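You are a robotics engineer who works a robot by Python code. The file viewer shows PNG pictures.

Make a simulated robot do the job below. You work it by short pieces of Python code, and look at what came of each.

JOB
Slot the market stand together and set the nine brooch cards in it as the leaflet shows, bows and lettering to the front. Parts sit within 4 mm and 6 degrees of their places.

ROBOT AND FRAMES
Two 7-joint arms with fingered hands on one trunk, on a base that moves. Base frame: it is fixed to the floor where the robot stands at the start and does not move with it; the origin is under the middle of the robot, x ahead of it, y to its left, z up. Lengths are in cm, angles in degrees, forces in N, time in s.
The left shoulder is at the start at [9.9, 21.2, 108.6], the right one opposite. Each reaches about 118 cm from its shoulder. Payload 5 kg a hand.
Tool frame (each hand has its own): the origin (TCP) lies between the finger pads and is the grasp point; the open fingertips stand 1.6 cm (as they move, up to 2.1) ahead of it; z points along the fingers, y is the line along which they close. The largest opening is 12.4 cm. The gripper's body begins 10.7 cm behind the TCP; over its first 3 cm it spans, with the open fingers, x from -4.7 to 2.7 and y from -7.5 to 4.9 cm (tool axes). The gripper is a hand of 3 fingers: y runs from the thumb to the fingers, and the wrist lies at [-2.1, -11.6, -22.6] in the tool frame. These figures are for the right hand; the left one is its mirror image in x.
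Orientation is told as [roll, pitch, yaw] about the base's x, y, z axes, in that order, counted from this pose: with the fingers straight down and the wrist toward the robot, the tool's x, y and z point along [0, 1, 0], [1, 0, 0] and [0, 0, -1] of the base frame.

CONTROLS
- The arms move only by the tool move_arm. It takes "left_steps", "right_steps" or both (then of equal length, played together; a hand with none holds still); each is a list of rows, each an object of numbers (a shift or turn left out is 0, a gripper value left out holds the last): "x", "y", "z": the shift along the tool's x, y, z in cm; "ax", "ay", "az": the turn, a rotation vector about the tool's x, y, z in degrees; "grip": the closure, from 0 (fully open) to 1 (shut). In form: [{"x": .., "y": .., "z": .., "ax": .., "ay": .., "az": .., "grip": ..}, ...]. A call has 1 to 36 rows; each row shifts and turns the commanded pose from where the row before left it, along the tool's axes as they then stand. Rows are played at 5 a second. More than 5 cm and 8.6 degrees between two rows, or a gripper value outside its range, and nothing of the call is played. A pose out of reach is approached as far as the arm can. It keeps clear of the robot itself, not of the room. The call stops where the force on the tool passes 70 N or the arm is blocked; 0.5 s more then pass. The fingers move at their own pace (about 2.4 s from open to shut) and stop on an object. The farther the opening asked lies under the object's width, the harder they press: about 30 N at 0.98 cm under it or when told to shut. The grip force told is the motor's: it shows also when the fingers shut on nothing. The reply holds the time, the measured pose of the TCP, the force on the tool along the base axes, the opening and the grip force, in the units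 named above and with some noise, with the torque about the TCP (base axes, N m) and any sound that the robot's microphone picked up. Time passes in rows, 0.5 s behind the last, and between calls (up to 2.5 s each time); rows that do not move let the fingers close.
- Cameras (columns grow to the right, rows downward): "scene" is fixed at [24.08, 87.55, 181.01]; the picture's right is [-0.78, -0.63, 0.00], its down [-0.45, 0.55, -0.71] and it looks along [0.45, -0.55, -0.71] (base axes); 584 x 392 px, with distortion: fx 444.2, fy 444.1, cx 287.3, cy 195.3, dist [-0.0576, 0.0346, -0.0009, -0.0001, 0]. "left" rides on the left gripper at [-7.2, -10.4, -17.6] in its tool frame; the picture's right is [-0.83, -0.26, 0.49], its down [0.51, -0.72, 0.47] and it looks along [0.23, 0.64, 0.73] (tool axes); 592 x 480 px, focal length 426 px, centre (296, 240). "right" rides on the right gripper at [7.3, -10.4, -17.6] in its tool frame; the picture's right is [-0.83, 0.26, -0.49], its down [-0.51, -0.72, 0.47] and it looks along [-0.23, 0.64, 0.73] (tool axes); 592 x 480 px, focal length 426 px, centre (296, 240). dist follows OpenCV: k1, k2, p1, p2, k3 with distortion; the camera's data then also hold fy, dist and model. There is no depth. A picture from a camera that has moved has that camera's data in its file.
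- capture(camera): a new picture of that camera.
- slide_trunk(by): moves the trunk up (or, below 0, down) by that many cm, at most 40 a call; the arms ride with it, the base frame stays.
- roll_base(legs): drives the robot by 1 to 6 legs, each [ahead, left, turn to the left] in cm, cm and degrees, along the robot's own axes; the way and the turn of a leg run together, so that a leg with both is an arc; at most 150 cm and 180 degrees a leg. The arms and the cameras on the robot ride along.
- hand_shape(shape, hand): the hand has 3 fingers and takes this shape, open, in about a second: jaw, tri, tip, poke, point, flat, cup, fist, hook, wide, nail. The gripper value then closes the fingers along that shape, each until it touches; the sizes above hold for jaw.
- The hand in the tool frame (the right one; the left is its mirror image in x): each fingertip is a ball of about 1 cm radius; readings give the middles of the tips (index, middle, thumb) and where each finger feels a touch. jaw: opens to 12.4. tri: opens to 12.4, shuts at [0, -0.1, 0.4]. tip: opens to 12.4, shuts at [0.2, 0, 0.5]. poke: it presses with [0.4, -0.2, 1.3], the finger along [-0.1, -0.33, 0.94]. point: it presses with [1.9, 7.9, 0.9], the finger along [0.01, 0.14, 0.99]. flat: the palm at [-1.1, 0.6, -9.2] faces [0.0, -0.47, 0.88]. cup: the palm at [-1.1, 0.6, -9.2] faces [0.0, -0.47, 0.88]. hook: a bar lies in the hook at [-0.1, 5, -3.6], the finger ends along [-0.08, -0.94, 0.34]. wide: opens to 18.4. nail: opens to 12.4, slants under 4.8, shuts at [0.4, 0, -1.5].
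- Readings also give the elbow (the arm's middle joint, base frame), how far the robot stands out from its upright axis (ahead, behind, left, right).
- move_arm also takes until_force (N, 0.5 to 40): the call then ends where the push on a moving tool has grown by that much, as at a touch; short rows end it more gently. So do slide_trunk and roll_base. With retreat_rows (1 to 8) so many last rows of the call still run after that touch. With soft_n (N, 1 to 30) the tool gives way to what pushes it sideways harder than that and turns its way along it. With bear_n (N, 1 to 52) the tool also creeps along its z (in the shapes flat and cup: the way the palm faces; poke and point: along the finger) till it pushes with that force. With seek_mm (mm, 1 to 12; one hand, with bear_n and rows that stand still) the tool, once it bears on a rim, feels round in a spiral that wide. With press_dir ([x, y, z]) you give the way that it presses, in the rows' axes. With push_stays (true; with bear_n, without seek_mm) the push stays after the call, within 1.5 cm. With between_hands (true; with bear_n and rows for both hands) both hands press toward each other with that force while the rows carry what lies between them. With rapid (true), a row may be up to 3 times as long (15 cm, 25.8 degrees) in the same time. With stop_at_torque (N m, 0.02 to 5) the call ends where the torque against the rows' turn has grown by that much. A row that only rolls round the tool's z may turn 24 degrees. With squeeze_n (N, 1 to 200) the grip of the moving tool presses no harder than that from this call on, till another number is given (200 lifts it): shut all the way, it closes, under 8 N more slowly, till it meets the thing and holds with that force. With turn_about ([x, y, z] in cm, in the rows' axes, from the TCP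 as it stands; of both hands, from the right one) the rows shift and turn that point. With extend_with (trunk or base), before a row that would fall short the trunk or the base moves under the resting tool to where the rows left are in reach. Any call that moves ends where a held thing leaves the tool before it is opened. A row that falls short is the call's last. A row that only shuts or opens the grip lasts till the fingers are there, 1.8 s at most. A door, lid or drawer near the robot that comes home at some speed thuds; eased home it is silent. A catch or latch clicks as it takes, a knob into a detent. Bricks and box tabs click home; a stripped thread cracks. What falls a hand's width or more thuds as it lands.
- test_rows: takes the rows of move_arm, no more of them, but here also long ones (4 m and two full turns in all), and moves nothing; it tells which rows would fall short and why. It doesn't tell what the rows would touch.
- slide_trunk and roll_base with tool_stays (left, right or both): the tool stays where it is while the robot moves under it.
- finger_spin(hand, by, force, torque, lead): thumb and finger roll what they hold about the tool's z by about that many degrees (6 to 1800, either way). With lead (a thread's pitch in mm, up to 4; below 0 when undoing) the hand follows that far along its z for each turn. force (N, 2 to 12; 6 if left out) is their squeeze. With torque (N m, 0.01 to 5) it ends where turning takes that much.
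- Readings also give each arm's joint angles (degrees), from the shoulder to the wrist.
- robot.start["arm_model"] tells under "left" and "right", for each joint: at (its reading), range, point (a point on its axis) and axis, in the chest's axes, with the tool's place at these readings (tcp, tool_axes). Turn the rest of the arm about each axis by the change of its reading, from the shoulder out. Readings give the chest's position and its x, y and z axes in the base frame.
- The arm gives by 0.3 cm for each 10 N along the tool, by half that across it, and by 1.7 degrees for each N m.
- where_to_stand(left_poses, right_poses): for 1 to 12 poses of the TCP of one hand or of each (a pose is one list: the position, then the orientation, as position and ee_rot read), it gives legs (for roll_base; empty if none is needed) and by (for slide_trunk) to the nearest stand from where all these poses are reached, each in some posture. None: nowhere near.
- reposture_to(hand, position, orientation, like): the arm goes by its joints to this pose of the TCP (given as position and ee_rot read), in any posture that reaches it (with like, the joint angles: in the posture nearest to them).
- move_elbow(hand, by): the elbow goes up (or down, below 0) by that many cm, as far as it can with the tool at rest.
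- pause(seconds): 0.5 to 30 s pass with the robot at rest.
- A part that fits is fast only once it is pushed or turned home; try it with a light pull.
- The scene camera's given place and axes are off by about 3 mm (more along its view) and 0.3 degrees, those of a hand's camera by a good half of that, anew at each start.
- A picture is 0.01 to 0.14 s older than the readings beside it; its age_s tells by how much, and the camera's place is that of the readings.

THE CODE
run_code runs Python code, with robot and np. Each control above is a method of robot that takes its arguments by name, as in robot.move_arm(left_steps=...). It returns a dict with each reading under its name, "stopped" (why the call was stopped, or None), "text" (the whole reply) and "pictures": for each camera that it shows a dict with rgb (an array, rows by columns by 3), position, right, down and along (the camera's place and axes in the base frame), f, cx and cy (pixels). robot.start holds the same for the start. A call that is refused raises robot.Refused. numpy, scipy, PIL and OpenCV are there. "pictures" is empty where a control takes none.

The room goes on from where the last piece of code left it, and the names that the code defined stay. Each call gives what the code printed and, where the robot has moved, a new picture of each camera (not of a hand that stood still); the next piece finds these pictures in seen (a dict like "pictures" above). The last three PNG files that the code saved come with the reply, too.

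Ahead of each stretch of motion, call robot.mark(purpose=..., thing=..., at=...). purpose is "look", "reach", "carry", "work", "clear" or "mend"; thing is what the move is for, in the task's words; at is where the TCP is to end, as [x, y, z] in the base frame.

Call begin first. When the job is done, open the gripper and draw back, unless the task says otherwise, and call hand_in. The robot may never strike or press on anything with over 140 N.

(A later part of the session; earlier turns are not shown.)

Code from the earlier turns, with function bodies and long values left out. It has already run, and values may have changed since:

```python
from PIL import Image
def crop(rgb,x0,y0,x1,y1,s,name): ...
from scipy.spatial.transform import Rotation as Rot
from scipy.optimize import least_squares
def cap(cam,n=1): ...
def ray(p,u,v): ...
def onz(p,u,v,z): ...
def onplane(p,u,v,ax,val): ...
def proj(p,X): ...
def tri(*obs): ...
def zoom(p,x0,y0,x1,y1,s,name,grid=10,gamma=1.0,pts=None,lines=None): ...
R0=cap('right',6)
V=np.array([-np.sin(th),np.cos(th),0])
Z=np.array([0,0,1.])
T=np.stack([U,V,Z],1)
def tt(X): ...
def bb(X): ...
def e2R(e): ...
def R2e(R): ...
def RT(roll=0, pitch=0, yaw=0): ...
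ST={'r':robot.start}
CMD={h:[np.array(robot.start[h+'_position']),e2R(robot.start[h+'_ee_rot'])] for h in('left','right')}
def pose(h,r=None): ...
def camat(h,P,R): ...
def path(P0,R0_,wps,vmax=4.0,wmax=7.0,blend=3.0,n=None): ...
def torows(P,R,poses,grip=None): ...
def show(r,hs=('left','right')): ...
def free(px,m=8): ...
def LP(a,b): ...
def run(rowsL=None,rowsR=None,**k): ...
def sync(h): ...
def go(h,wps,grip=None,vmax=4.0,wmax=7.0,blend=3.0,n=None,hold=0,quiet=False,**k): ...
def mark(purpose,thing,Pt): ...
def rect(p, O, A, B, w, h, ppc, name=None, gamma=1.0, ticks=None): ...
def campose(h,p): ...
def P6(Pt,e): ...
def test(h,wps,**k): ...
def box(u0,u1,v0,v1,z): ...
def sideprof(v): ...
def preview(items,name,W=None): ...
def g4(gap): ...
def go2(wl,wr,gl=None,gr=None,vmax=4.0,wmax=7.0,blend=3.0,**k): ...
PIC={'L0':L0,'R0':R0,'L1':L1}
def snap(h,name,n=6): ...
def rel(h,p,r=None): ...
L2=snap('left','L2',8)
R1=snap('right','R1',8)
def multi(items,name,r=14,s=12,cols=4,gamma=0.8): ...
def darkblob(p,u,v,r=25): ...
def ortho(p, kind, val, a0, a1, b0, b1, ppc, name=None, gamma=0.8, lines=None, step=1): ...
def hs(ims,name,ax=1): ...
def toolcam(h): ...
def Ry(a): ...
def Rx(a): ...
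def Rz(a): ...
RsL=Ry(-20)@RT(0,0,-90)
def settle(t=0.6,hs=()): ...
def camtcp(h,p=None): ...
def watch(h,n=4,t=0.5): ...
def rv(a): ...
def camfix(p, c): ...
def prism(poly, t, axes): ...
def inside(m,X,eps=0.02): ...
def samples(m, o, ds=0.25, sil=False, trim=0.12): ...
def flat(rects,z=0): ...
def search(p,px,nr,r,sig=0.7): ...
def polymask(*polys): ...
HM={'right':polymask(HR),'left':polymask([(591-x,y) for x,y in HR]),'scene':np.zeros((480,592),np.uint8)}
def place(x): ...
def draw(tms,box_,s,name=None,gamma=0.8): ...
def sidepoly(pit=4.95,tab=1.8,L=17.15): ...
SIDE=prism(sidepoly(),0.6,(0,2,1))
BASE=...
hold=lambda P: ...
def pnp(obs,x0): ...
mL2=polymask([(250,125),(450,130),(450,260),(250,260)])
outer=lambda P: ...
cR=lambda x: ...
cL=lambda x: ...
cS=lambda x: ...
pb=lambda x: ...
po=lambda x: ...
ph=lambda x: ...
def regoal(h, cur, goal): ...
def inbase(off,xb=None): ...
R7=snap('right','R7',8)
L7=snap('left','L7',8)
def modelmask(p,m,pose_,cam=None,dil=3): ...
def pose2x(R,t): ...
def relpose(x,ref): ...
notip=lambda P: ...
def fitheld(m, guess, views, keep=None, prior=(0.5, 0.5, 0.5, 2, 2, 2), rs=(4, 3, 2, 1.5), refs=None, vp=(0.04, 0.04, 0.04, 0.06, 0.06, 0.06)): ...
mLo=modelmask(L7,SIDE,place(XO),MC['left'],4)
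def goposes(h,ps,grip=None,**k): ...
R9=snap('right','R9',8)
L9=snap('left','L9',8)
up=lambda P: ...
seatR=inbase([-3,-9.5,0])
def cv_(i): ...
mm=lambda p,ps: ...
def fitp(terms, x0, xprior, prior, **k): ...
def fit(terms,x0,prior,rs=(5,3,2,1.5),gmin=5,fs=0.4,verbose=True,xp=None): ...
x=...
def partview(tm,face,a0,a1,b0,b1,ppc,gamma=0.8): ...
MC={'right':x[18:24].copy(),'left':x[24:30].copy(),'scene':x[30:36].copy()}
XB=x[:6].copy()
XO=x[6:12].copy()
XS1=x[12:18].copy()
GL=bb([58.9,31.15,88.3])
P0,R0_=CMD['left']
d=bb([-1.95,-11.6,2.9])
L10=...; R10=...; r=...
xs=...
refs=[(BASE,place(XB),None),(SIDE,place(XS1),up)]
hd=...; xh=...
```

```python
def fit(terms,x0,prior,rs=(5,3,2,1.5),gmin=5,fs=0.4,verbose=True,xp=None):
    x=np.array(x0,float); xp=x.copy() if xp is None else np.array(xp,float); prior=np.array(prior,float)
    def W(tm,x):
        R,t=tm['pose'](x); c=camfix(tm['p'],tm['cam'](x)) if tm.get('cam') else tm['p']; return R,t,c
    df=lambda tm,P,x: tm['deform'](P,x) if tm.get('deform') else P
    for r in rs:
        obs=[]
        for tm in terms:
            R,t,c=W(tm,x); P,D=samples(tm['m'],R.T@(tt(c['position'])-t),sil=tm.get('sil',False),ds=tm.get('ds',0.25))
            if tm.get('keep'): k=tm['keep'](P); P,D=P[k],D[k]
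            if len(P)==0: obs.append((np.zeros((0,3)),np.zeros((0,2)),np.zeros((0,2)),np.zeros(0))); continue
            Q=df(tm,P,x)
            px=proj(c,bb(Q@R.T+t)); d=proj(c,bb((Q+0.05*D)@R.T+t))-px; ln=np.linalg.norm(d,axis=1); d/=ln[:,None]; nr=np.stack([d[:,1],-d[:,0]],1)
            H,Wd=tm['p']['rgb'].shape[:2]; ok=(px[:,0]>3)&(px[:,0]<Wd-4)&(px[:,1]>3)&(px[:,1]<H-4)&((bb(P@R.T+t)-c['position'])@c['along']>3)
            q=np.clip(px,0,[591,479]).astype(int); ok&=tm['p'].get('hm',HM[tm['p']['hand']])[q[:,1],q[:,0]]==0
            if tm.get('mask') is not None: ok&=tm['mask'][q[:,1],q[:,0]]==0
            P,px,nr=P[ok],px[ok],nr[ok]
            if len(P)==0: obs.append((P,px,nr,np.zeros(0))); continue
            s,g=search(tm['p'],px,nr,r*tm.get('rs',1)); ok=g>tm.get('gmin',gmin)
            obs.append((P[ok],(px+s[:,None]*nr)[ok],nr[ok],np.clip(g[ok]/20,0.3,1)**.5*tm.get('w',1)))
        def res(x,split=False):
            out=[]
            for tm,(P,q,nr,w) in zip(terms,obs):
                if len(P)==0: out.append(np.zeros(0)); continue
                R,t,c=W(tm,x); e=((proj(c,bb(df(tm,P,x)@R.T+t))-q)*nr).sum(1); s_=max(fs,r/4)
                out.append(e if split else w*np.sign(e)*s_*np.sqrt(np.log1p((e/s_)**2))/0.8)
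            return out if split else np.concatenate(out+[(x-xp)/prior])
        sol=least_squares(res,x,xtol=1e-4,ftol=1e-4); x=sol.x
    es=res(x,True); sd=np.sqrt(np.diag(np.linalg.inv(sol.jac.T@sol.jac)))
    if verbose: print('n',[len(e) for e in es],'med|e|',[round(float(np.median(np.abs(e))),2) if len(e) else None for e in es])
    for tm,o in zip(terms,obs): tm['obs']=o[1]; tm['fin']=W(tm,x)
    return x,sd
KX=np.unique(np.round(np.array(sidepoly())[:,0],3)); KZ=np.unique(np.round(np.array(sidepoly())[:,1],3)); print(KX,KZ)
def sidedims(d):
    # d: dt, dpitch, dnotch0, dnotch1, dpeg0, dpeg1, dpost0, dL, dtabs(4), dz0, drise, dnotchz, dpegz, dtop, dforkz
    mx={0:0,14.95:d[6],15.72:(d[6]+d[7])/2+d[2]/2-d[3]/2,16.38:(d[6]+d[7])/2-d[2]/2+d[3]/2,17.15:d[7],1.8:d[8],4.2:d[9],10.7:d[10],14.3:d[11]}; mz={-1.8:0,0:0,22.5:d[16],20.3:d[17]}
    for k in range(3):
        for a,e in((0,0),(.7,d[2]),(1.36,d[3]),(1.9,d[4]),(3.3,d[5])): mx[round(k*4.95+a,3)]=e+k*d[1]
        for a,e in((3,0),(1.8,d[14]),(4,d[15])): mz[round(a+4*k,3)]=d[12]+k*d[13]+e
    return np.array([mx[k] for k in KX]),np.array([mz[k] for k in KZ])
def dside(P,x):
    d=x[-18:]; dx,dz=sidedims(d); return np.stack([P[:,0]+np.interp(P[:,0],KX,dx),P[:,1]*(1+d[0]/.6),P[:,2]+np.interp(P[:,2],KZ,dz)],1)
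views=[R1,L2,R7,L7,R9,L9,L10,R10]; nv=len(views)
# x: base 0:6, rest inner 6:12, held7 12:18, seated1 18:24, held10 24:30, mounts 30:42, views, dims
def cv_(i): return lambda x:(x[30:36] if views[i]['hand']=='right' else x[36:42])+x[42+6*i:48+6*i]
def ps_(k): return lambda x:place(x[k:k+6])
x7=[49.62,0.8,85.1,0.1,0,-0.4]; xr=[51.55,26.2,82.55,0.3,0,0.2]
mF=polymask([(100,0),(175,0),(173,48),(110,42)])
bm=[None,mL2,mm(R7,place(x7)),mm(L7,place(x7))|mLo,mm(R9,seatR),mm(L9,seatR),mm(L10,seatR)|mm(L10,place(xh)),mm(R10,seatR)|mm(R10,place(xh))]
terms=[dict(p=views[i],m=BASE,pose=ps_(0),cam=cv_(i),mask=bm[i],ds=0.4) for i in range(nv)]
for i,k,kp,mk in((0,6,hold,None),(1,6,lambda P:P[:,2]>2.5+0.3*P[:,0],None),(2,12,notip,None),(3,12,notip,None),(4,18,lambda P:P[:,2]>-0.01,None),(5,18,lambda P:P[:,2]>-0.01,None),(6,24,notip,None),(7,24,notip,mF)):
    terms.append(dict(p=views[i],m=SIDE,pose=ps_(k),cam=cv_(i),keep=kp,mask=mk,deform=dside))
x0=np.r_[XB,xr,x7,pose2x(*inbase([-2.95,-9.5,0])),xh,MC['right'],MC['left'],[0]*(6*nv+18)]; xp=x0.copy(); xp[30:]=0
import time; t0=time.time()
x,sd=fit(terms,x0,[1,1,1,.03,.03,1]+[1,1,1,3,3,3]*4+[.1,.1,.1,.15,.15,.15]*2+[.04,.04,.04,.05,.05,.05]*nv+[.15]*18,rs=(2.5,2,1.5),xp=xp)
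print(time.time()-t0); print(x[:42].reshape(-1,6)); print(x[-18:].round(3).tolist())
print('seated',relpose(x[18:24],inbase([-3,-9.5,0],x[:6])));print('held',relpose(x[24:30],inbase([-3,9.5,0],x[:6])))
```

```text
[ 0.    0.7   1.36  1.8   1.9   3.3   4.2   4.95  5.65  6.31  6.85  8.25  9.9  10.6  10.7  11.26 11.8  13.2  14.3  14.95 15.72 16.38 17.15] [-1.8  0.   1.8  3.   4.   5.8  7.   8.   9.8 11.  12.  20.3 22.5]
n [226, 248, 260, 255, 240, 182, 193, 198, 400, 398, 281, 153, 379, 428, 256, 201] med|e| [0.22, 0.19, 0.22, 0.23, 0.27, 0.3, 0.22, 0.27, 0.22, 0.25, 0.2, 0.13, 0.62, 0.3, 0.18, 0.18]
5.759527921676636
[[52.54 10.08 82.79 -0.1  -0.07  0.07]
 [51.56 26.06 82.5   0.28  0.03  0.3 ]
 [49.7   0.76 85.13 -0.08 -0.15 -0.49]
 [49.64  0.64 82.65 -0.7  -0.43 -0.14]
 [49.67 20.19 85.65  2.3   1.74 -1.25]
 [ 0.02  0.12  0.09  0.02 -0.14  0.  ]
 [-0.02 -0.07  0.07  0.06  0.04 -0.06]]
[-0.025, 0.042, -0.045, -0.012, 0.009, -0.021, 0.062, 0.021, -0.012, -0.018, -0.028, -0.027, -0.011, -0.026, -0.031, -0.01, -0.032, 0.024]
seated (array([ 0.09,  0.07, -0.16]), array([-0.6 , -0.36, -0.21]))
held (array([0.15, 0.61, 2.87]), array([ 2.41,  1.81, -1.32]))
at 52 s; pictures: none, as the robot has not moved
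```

```python
def sidepoly(pit=4.99,tab=1.8,L=17.17):
    q=[(0,0)]
    for k in range(3):
        x,z=k*pit,2.99+3.98*k
        q+=[(x,z),(x+.655,z),(x+.655,z-1.22),(x+1.345,z-1.22),(x+1.345,z),(x+1.9,z),(x+1.9,z+1),(x+3.28,z+1),(x+3.28,z),(x+pit+(.03 if k==2 else 0),z)]
    q+=[(15.0,22.47),(15.74,22.47),(15.74,20.3),(16.43,20.3),(16.43,22.47),(L,22.47),(L,0),(14.28,0),(14.28,-tab),(10.68,-tab),(10.68,0),(4.19,0),(4.19,-tab),(1.79,-tab),(1.79,0)]
    return q
SIDE=prism(sidepoly(),0.58,(0,2,1))
for tm in terms:
    tm.pop('deform',None)
    if tm['m'] is not BASE: tm['m']=SIDE
for i in range(4,8): terms[i]['pose']=lambda x:place(x[-6:])
x0=np.r_[x[:-18],x[:6]]; x0[18:24]=pose2x(*inbase([-3,-9.5,0])); x0[42:-6]=0; xp=x0.copy(); xp[30:-6]=0
x,sd=fit(terms,x0,[1,1,1,.03,.03,1]+[1,1,1,3,3,3]*4+[.1,.1,.1,.15,.15,.15]*2+[.04,.04,.04,.05,.05,.05]*nv+[1,1,1,.03,.03,1],rs=(3.5,2.5,2,1.5),xp=xp)
print(x.reshape(-1,6))
print('seated',relpose(x[18:24],inbase([-3,-9.5,0],x[-6:])));print('held',relpose(x[24:30],inbase([-3,9.5,0],x[-6:])))
hs([partview(terms[12],-1,-1,18,-1,23.5,42),partview(terms[13],1,-1,18,-1,23.5,42)],'a.png')
```

```text
n [226, 248, 260, 255, 242, 182, 193, 197, 388, 389, 276, 152, 364, 418, 249, 196] med|e| [0.22, 0.18, 0.23, 0.2, 0.25, 0.35, 0.27, 0.24, 0.22, 0.28, 0.21, 0.11, 0.64, 0.31, 0.17, 0.18]
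[[52.58 10.15 82.79 -0.11 -0.07  0.13]
 [51.61 26.14 82.48  0.35  0.05  0.36]
 [49.74  0.84 85.11 -0.02 -0.14 -0.44]
 [49.74  0.58 82.67 -0.77 -0.42 -0.04]
 [49.79 20.16 85.63  2.26  1.74 -1.28]
 [ 0.04  0.13  0.16  0.04 -0.12  0.02]
 [-0.08 -0.    0.1   0.08  0.06 -0.07]
 [ 0.01  0.03 -0.03 -0.01  0.    0.02]
 [ 0.02  0.01 -0.01 -0.02  0.02  0.  ]
 [ 0.04 -0.01  0.03 -0.01  0.06 -0.01]
 [ 0.02  0.    0.02 -0.01  0.04 -0.02]
 [-0.02  0.    0.    0.01 -0.04  0.01]
 [-0.05 -0.04  0.02  0.02 -0.07 -0.02]
 [-0.    0.03 -0.02  0.02  0.02  0.03]
 [-0.03 -0.    0.02  0.02 -0.03 -0.02]
 [52.64 10.05 82.79 -0.12 -0.08 -0.03]]
seated (array([ 0.1 ,  0.04, -0.13]), array([-0.66, -0.34, -0.01]))
held (array([0.14, 0.6 , 2.87]), array([ 2.38,  1.82, -1.25]))
at 52 s; pictures: a.png
```

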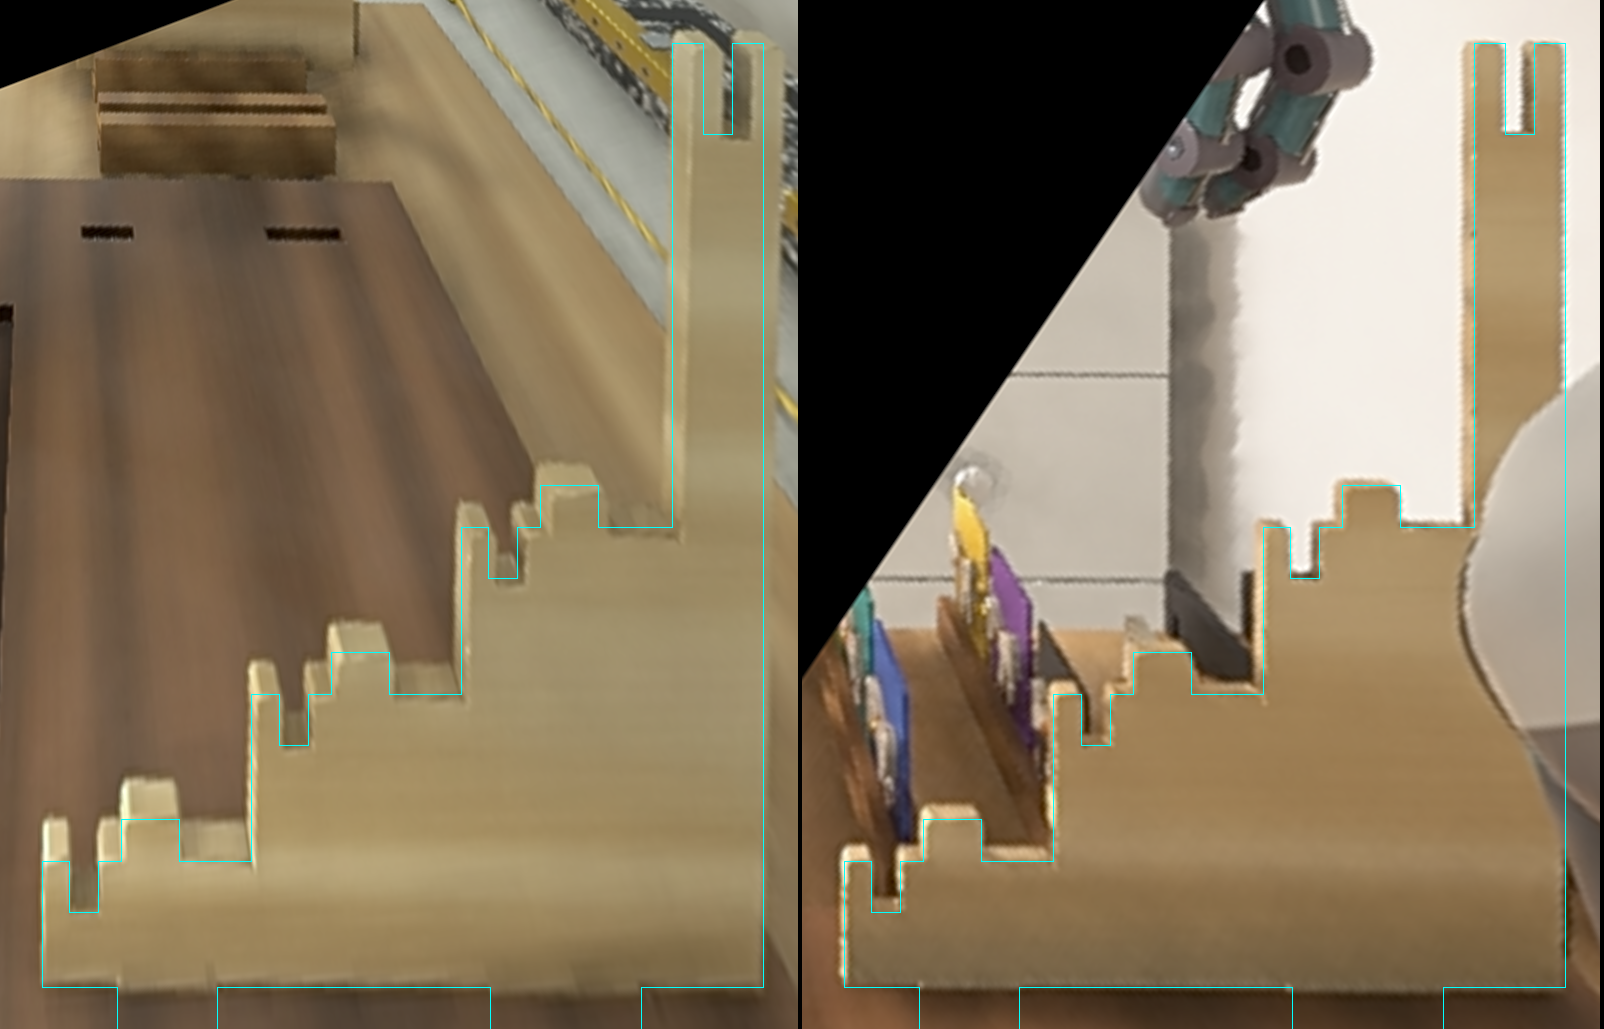

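```python
MC['right']=x[30:36].copy(); MC['left']=x[36:42].copy(); XB=x[-6:].copy(); xh=x[24:30].copy()
sync('left')
goal=inbase([-2.93,9.5,1.8+0.3]); P1,R1_=regoal('left',place(xh),goal); print(tt(P1),R2e(T.T@R1_),tt(CMD['left'][0]))
r=go('left',[(P1,R1_)],vmax=0.6,wmax=1.5)
settle(0.7,('left',))
L11=snap('left','L11',8); R11=snap('right','R11',8)
refs=[(BASE,place(XB),None)]
xh,hd=fitheld(SIDE,goal,[dict(p=L11,bmask=mm(L11,seatR)),dict(p=R11,mask=np.roll(mF,8,0)|mF,bmask=mm(R11,seatR))],keep=notip,refs=refs,rs=(4,3,2,1.5))
print('rel to seat',relpose(xh,inbase([-2.93,9.5,0])))
hs([draw(hd[0],(260,230,500,470),4),draw(hd[1],(30,0,230,120),4.5)],'a.png')
```

```text
[56.75 19.4  90.77] [ 21.71  -2.39 -89.08] [57.   19.61 91.3 ]
t 52.9 stopped None
  left T [56.72 19.31 90.8 ] eT [ 21.8  -2.3 -89. ] F [ 0.02  0.32 -0.3 ] M [0.03 0.05 0.  ] gap 0.13 gf 13.4 q [69.1, 47.1, -72.8, 111.4, 81.7, -47.9, -57.8]
  > left_touch: [[-0.85, 0.16, 0.46], [1.55, 0.23, 0.5], [-0.04, -0.47, 0.33]]
  > left joints allow a turn about the tool's z of: [200.0, -210.0]
   err T [-0.04 -0.09  0.03] [ 0.09 -0.09  0.09]
t 53.6 stopped None
  left T [56.7  19.32 90.8 ] eT [ 21.8  -2.3 -89. ] F [ 0.25  0.59 -0.8 ] M [ 0.01  0.02 -0.02] gap 0.13 gf 13.8 q [69.1, 47.1, -72.8, 111.4, 81.7, -47.9, -57.8]
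  > left_touch: [[-0.88, 0.23, 0.46], [1.62, 0.2, 0.43], [-0.06, -0.4, 0.45]]
n [252, 302, 204, 264] med|e| [0.18, 0.26, 0.19, 0.25]
pose [49.66 19.42 84.93  0.05  0.27  0.34] sd [0.01 0.01 0.02 0.08 0.09 0.06] cams [-0.07  0.09 -0.09 -0.05 -0.05  0.05 -0.04 -0.01  0.05 -0.   -0.05 -0.02]
rel to seat (array([-0.05, -0.13,  2.17]), array([0.17, 0.35, 0.36]))
at 54 s; pictures: scene, left, a.png
```

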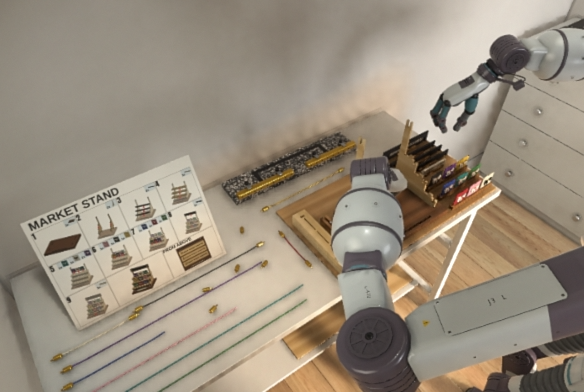

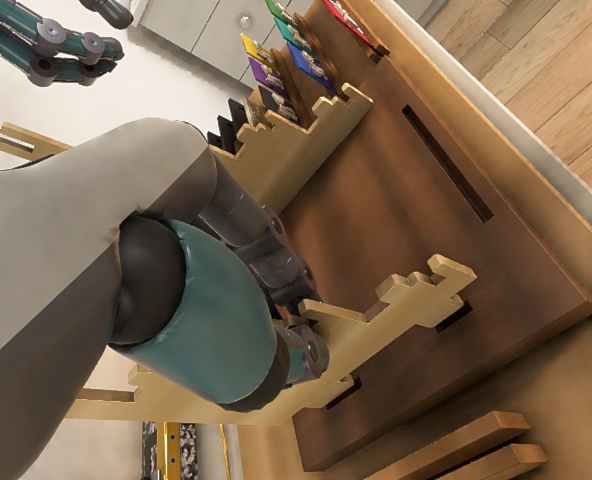

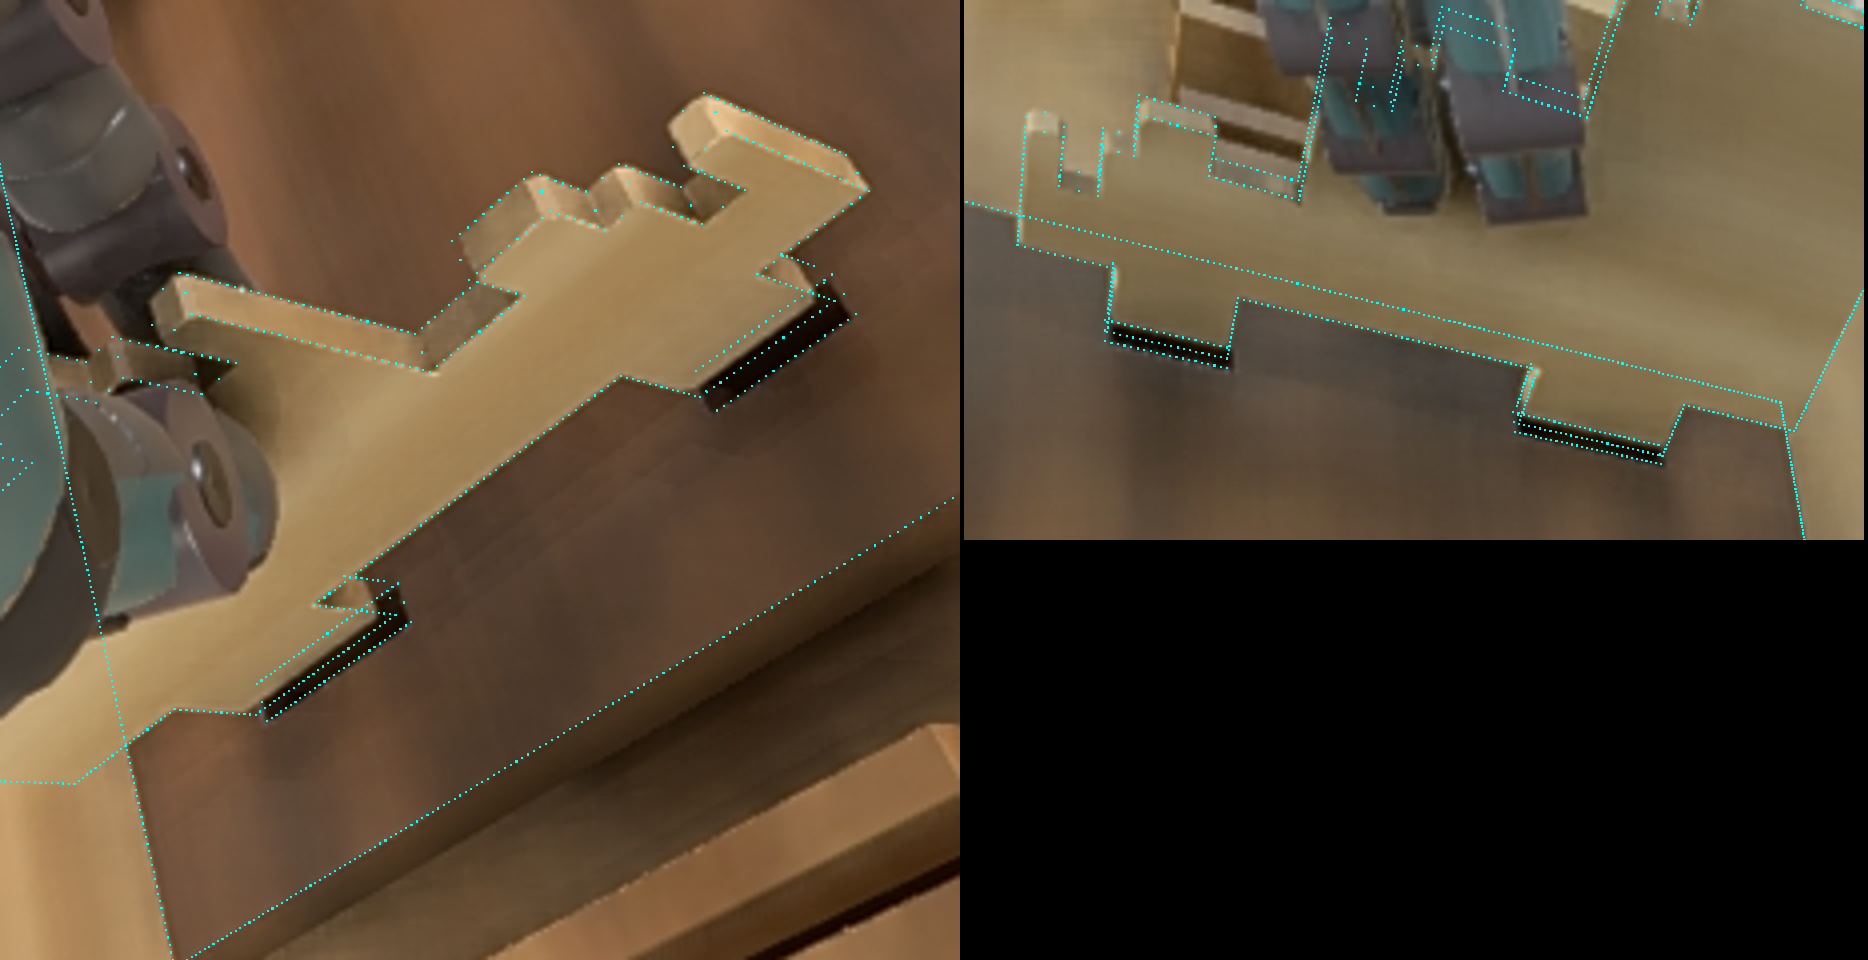

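```python
sync('left')
Pa,Ra=regoal('left',place(xh),inbase([-2.93,9.5,1.9])); Pb,Rb=regoal('left',place(xh),inbase([-2.93,9.5,-0.25]))
ps=[(Pa,Ra)]+[(Pa+(Pb-Pa)*k/8,Ra) for k in range(1,9)]
print(tt(Pb))
r=goposes('left',ps,until_force=7)
settle(0.5,('left',))
L12=snap('left','L12',6); R12=snap('right','R12',6)
def up4(p,b,s): return np.array(Image.fromarray(p['rgb'][b[1]:b[3],b[0]:b[2]]).resize((int((b[2]-b[0])*s),int((b[3]-b[1])*s)),Image.BICUBIC))
hs([up4(L12,(260,230,500,470),4),up4(R12,(30,0,230,120),4.5)],'a.png')
```

```text
[56.72 19.42 88.43]
t 55.7 stopped None
  left T [56.69 19.41 88.6 ] eT [ 22.3  -2.5 -89.4] F [ 3.16 -0.16  4.  ] M [-0.01  0.03  0.02] gap 0.13 gf 13.5 q [67.3, 46.8, -73.1, 109.9, 81.6, -46.2, -60.5]
  > left_touch: [[-0.85, 0.26, 0.42], [1.56, 0.11, 0.43], [0.04, -0.38, 0.41]]
  > left joints allow a turn about the tool's z of: [200.0, -210.0]
t 56.2 stopped None
  left T [56.68 19.41 88.6 ] eT [ 22.3  -2.5 -89.4] F [3.51 0.46 3.5 ] M [-0.    0.04  0.03] gap 0.13 gf 14.0 q [67.4, 46.8, -73.1, 109.9, 81.6, -46.2, -60.5]
  > left_touch: [[-0.77, 0.14, 0.41], [1.58, 0.2, 0.43], [-0.07, -0.38, 0.44]]
at 56 s; pictures: scene, left, a.png
```

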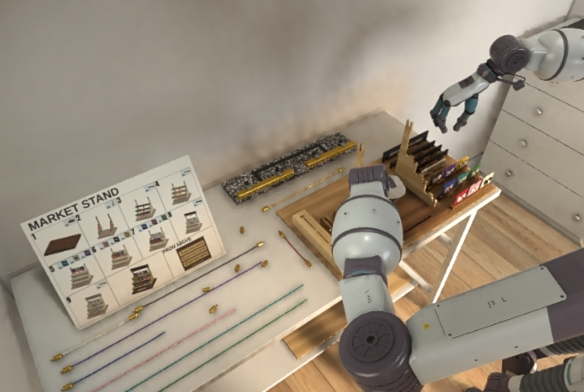

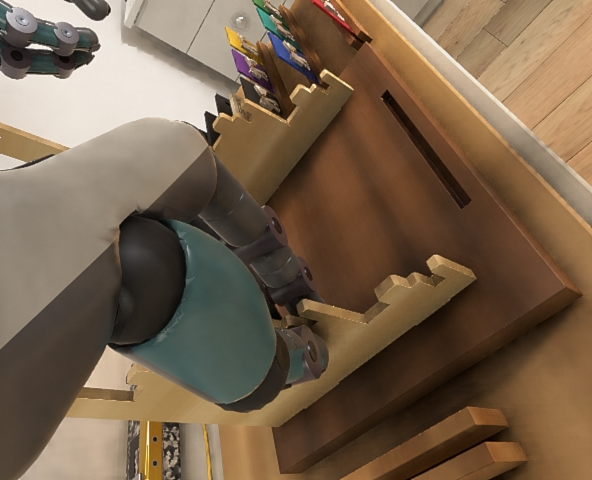

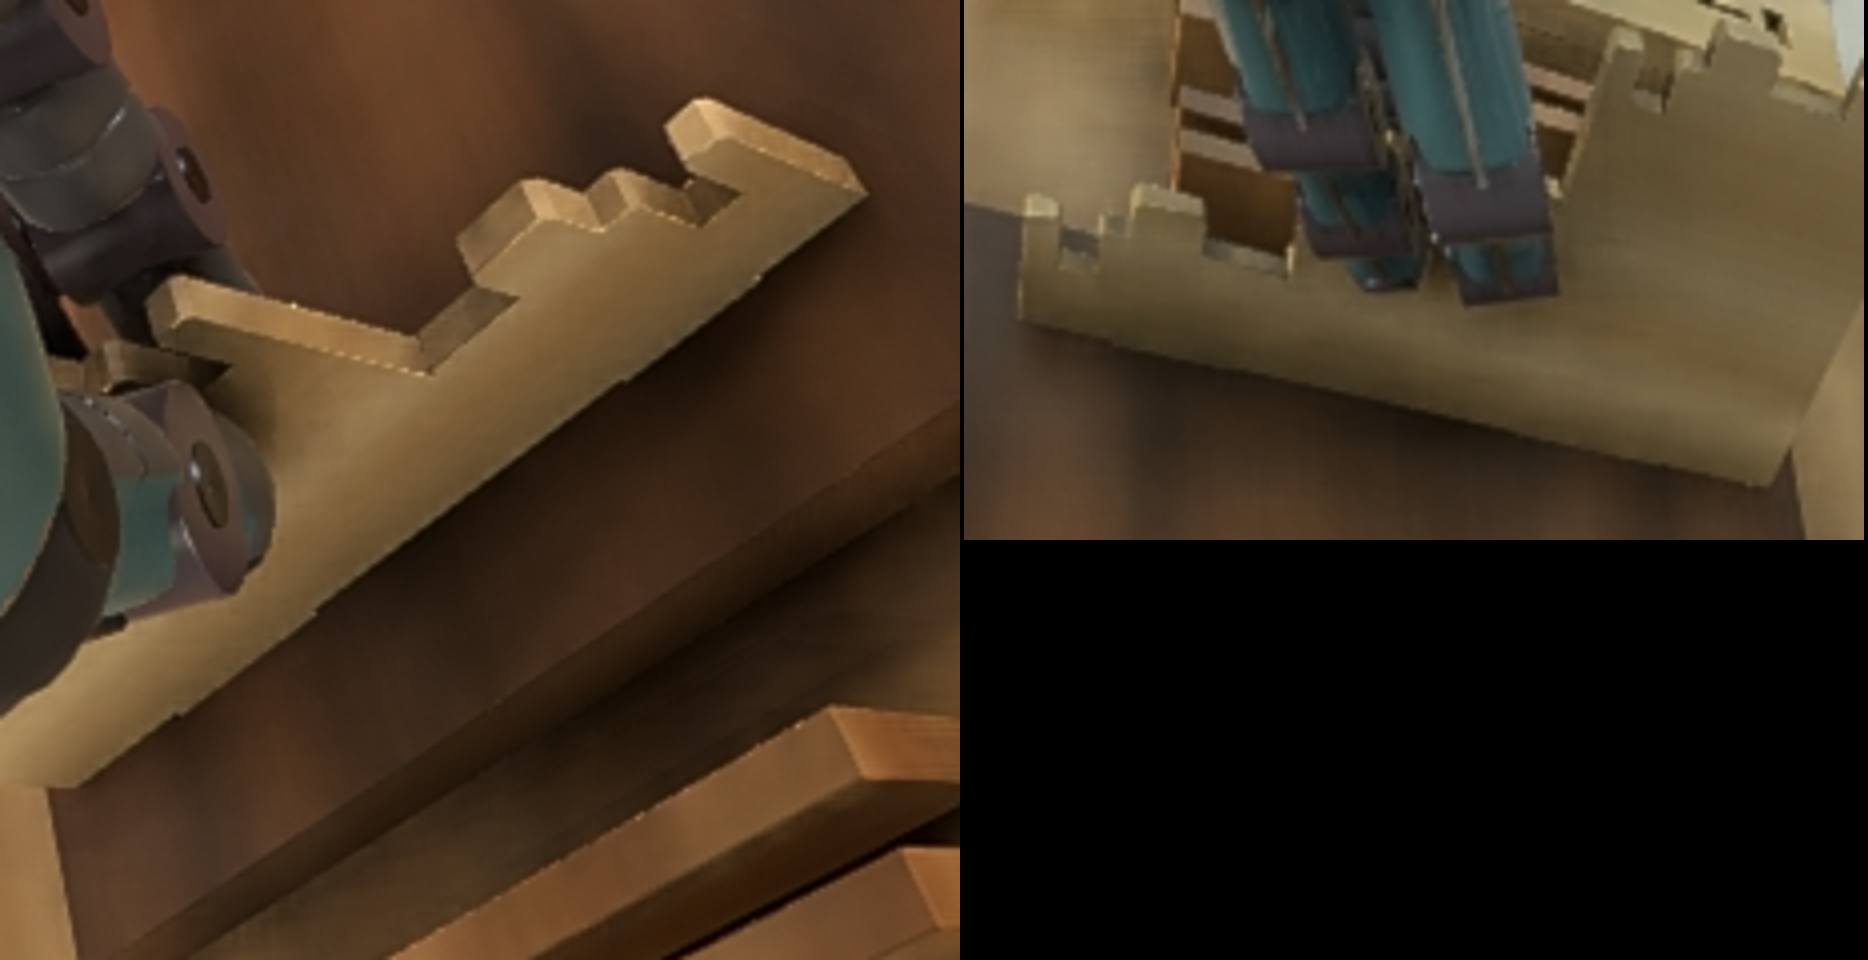

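```python
cfx=lambda p:camfix(p,MC[p['hand']])
hs([ortho(cfx(R0),'u',71.3,-26,0,79.5,86.5,60,gamma=0.6),ortho(cfx(R0),'u',75.2,-26,0,79.5,86.5,60,gamma=0.6),ortho(cfx(R0),'u',65.4,-26,0,79.5,86.5,60,gamma=0.6)],'a.png',0)
hs([ortho(cfx(R10),'z',83.3,-20,1,44,78,32,gamma=0.6),ortho(cfx(R1),'z',83.3,-10,1,44,78,32,gamma=0.6),ortho(cfx(R0),'z',83.3,-26,-2,44,78,32,gamma=0.6)],'b.png')
```

```text
at 56 s; pictures: a.png, b.png
```

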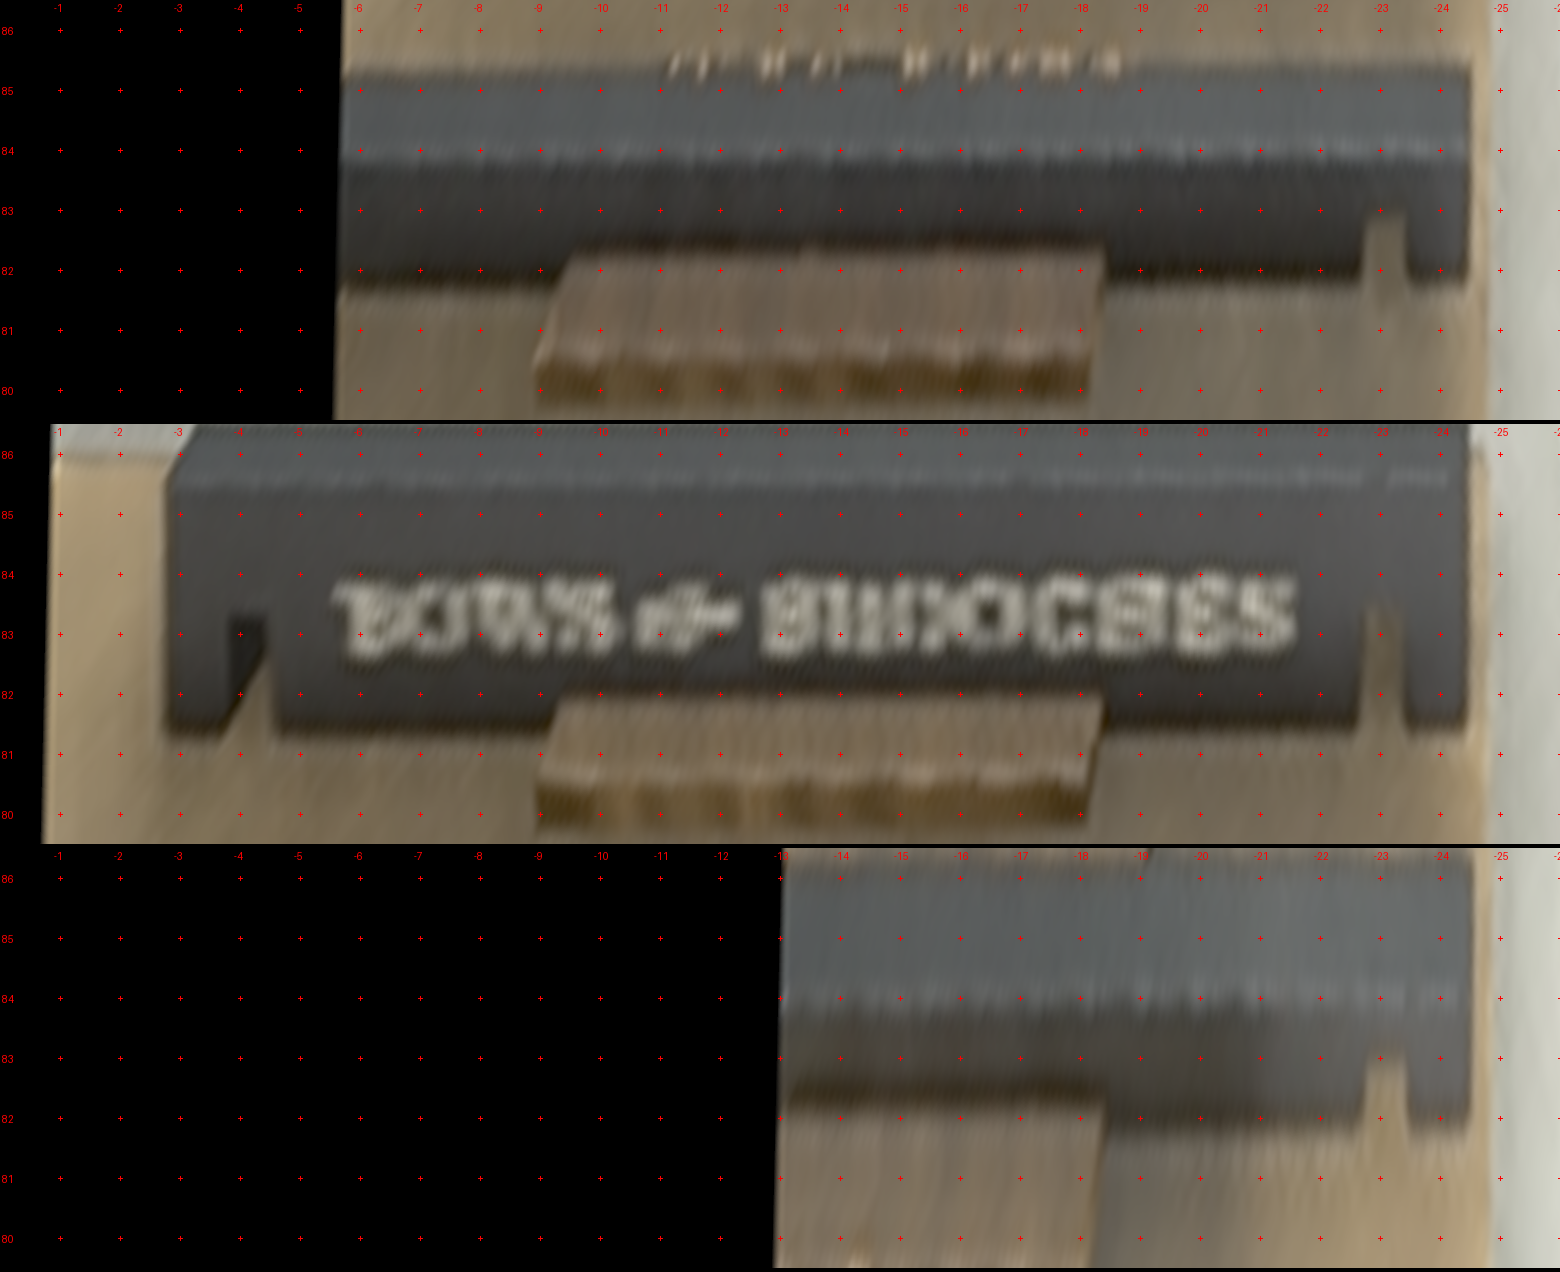

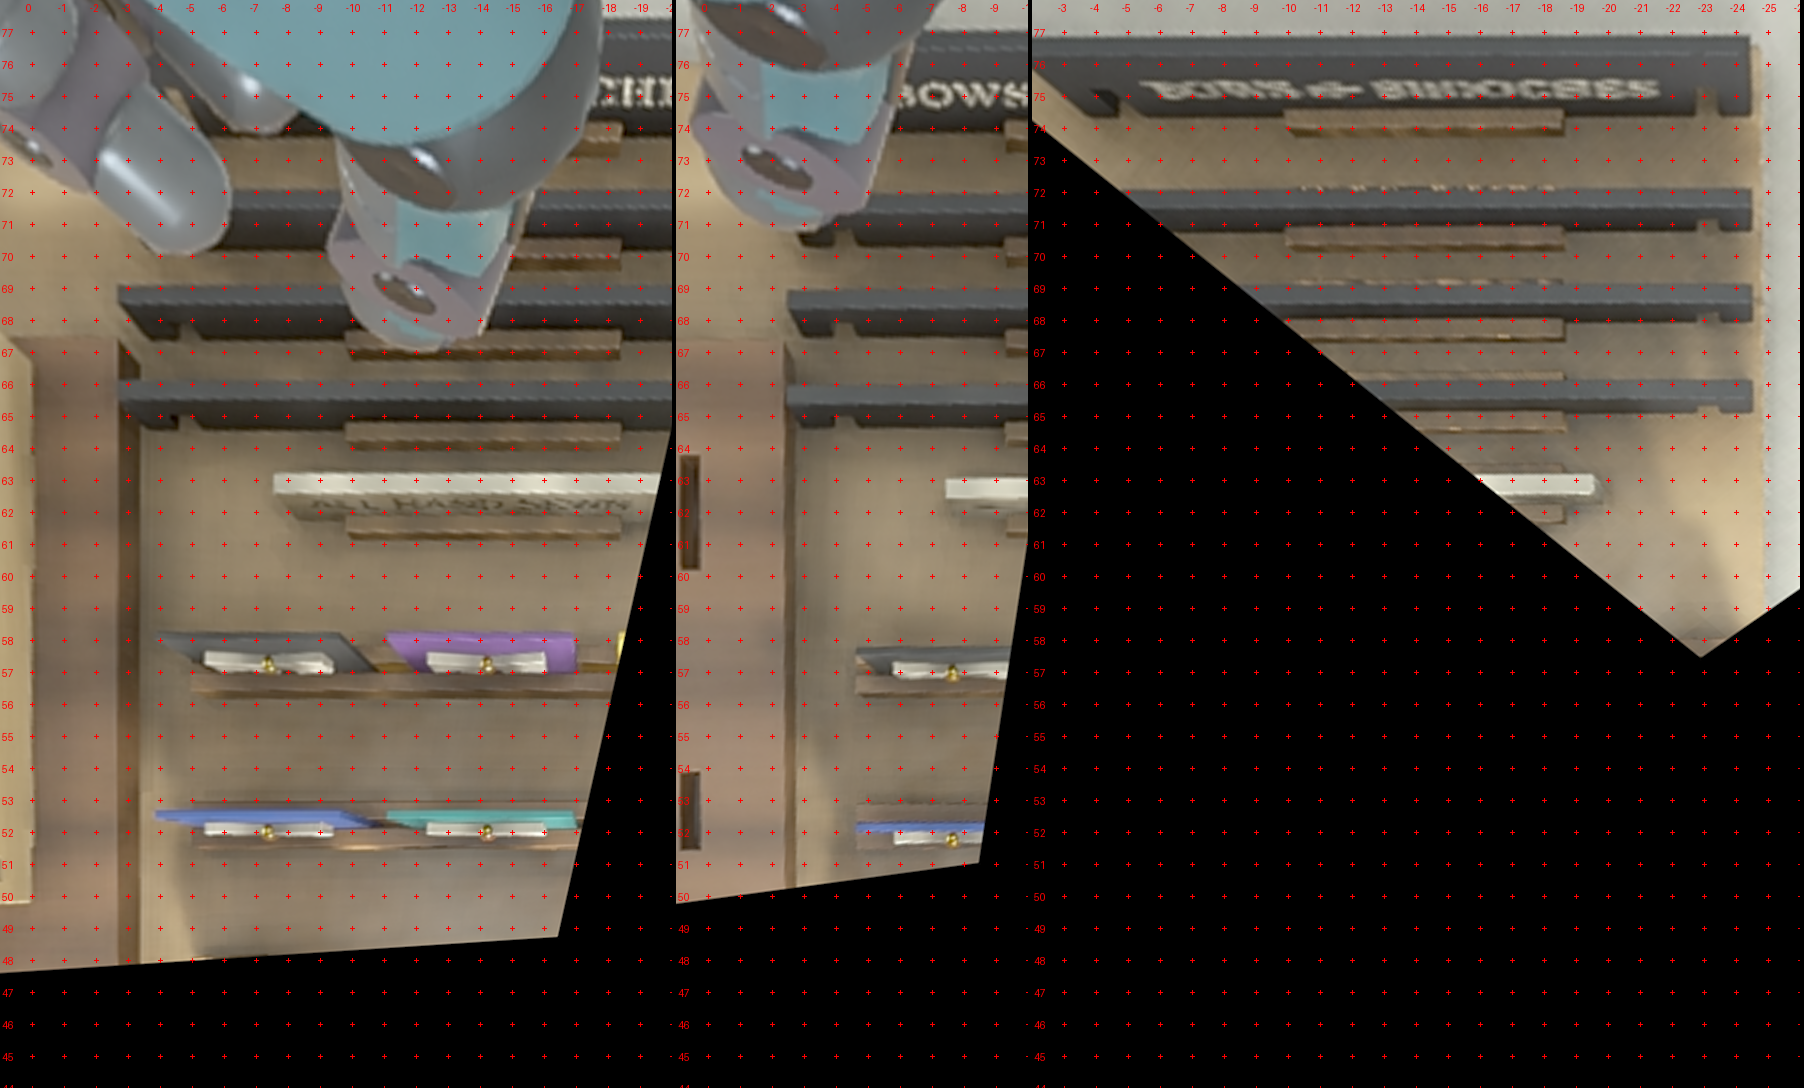

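```python
mark('clear','outer side piece',[60,37.5,97])
r=robot.move_arm(left_steps=[{'grip':g4(2.2)}]); show(r,('left',))
sync('left'); P,R=CMD['left']
wl=[(P-R[:,2]*7.5,R),(bb([55,27,98]),Ry(-12)@RT(0,0,-88)),(bb([60,37.5,97]),RT(0,0,-84))]
n=len(path(*CMD['left'],wl,3,7,3))
r=go('left',wl,grip=[g4(2.2)]*(n-5)+[g4(6.0)]*5,vmax=3)
mark('reach','first rail',[65.8,-13.6,83.2])
r=robot.hand_shape(shape='tip',hand='right'); show(r,('right',)); print(r['right_fingertips'])
settle(0.5)
L13=snap('left','L13',8); R13=snap('right','R13',8)
```

```text
t 58.4 stopped None
  left T [56.71 19.41 88.63] eT [ 22.2  -2.5 -89.4] F [-0.03 -0.63  0.6 ] M [-0.01 -0.02  0.02] gap 2.01 gf 0.1 q [67.4, 46.8, -73.1, 109.8, 81.7, -46.4, -60.5]
  > left joints allow a turn about the tool's z of: [200.0, -210.0]
t 61.0 stopped None
  left T [59.93 37.58 96.86] eT [ -0.4  -0.2 -84.3] F [1.2  0.54 0.1 ] M [-0.04  0.01  0.04] gap 5.67 gf 0.1 q [78.1, 48.3, -67.6, 88.5, 106.5, -75.3, -67.4]
  > left joints allow a turn about the tool's z of: [120.0, -210.0]
   err T [-0.07  0.08 -0.14] [-0.24  0.38 -0.3 ]
t 61.9 stopped None
  right T [ 60.88 -13.06 100.46] eT [ 0.1  0.5 58.3] F [-0.15  0.17  0.7 ] M [ 0.02 -0.03  0.01] gap 11.48 gf 0.0 q [45.3, 73.2, -37.6, 124.8, 73.6, -56.5, 1.4]
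[[0.06, 7.0, 0.34], [-1.28, -0.46, -5.36], [0.01, -7.12, 0.29]]
at 66 s; pictures: scene, right, left
```

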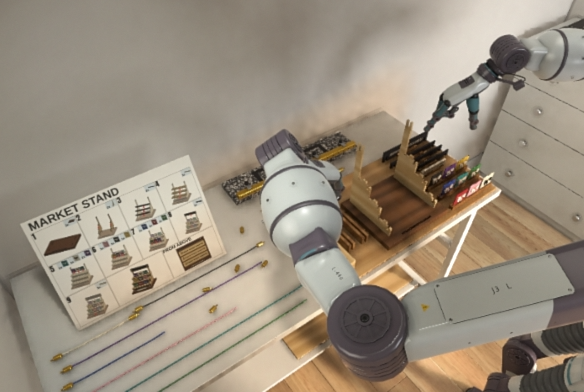

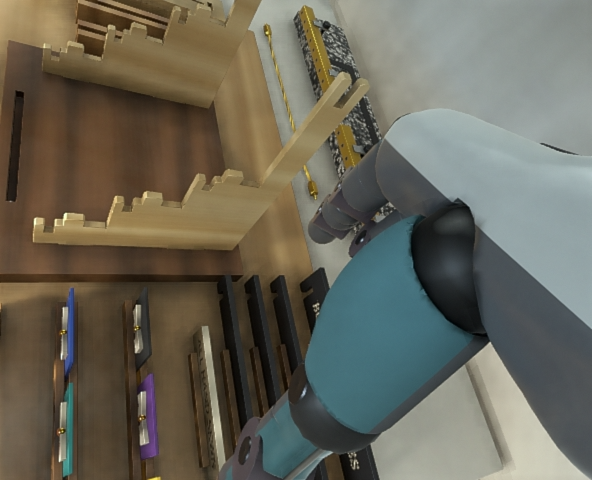

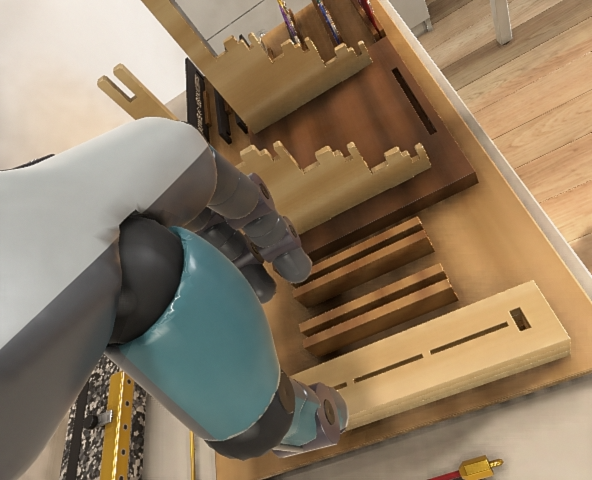

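```python
sync('right')
RD=RT(0,0,0)
r=go('right',[(bb([65.8,-13.6,91]),RD),(bb([65.8,-13.6,86.5]),RD)],grip=g4(1.1),vmax=3)
settle(0.7,('right',)); print(ST['r']['right_fingertips'])
R14=snap('right','R14',8); S14=cap('scene',12); S14['hand']='scene'
P,R=campose('right',R14); print(tt(P))
zoom(R14,200,180,400,420,4,'a.png',grid=20,gamma=0.7)
zoom(S14,385,100,465,180,10,'b.png',gamma=0.7)
```

```text
t 70.7 stopped None
  right T [ 65.95 -13.57  86.72] eT [-0.1 -0.1 -0.2] F [-0.24 -0.27  0.2 ] M [ 0.02  0.01 -0.02] gap 0.97 gf 0.0 q [35.3, 56.8, -39.6, 120.8, 22.2, -76.8, 65.7]
  > right joints allow a turn about the tool's z of: [50.0, -240.0]
   err T [0.15 0.03 0.22] [-0.1 -0.1 -0.2]
t 71.4 stopped None
  right T [ 65.94 -13.58  86.73] eT [-0.1 -0.1 -0.2] F [ 0.66 -0.13  0.4 ] M [-0.02  0.03 -0.03] gap 0.97 gf 0.1 q [35.3, 56.9, -39.6, 120.8, 22.2, -76.8, 65.7]
[[0.25, 1.6, 0.53], [-1.26, -0.3, -5.6], [-0.03, -1.58, 0.42]]
[ 65.74 -13.62  86.78]
at 71 s; pictures: scene, right, a.png, b.png
```

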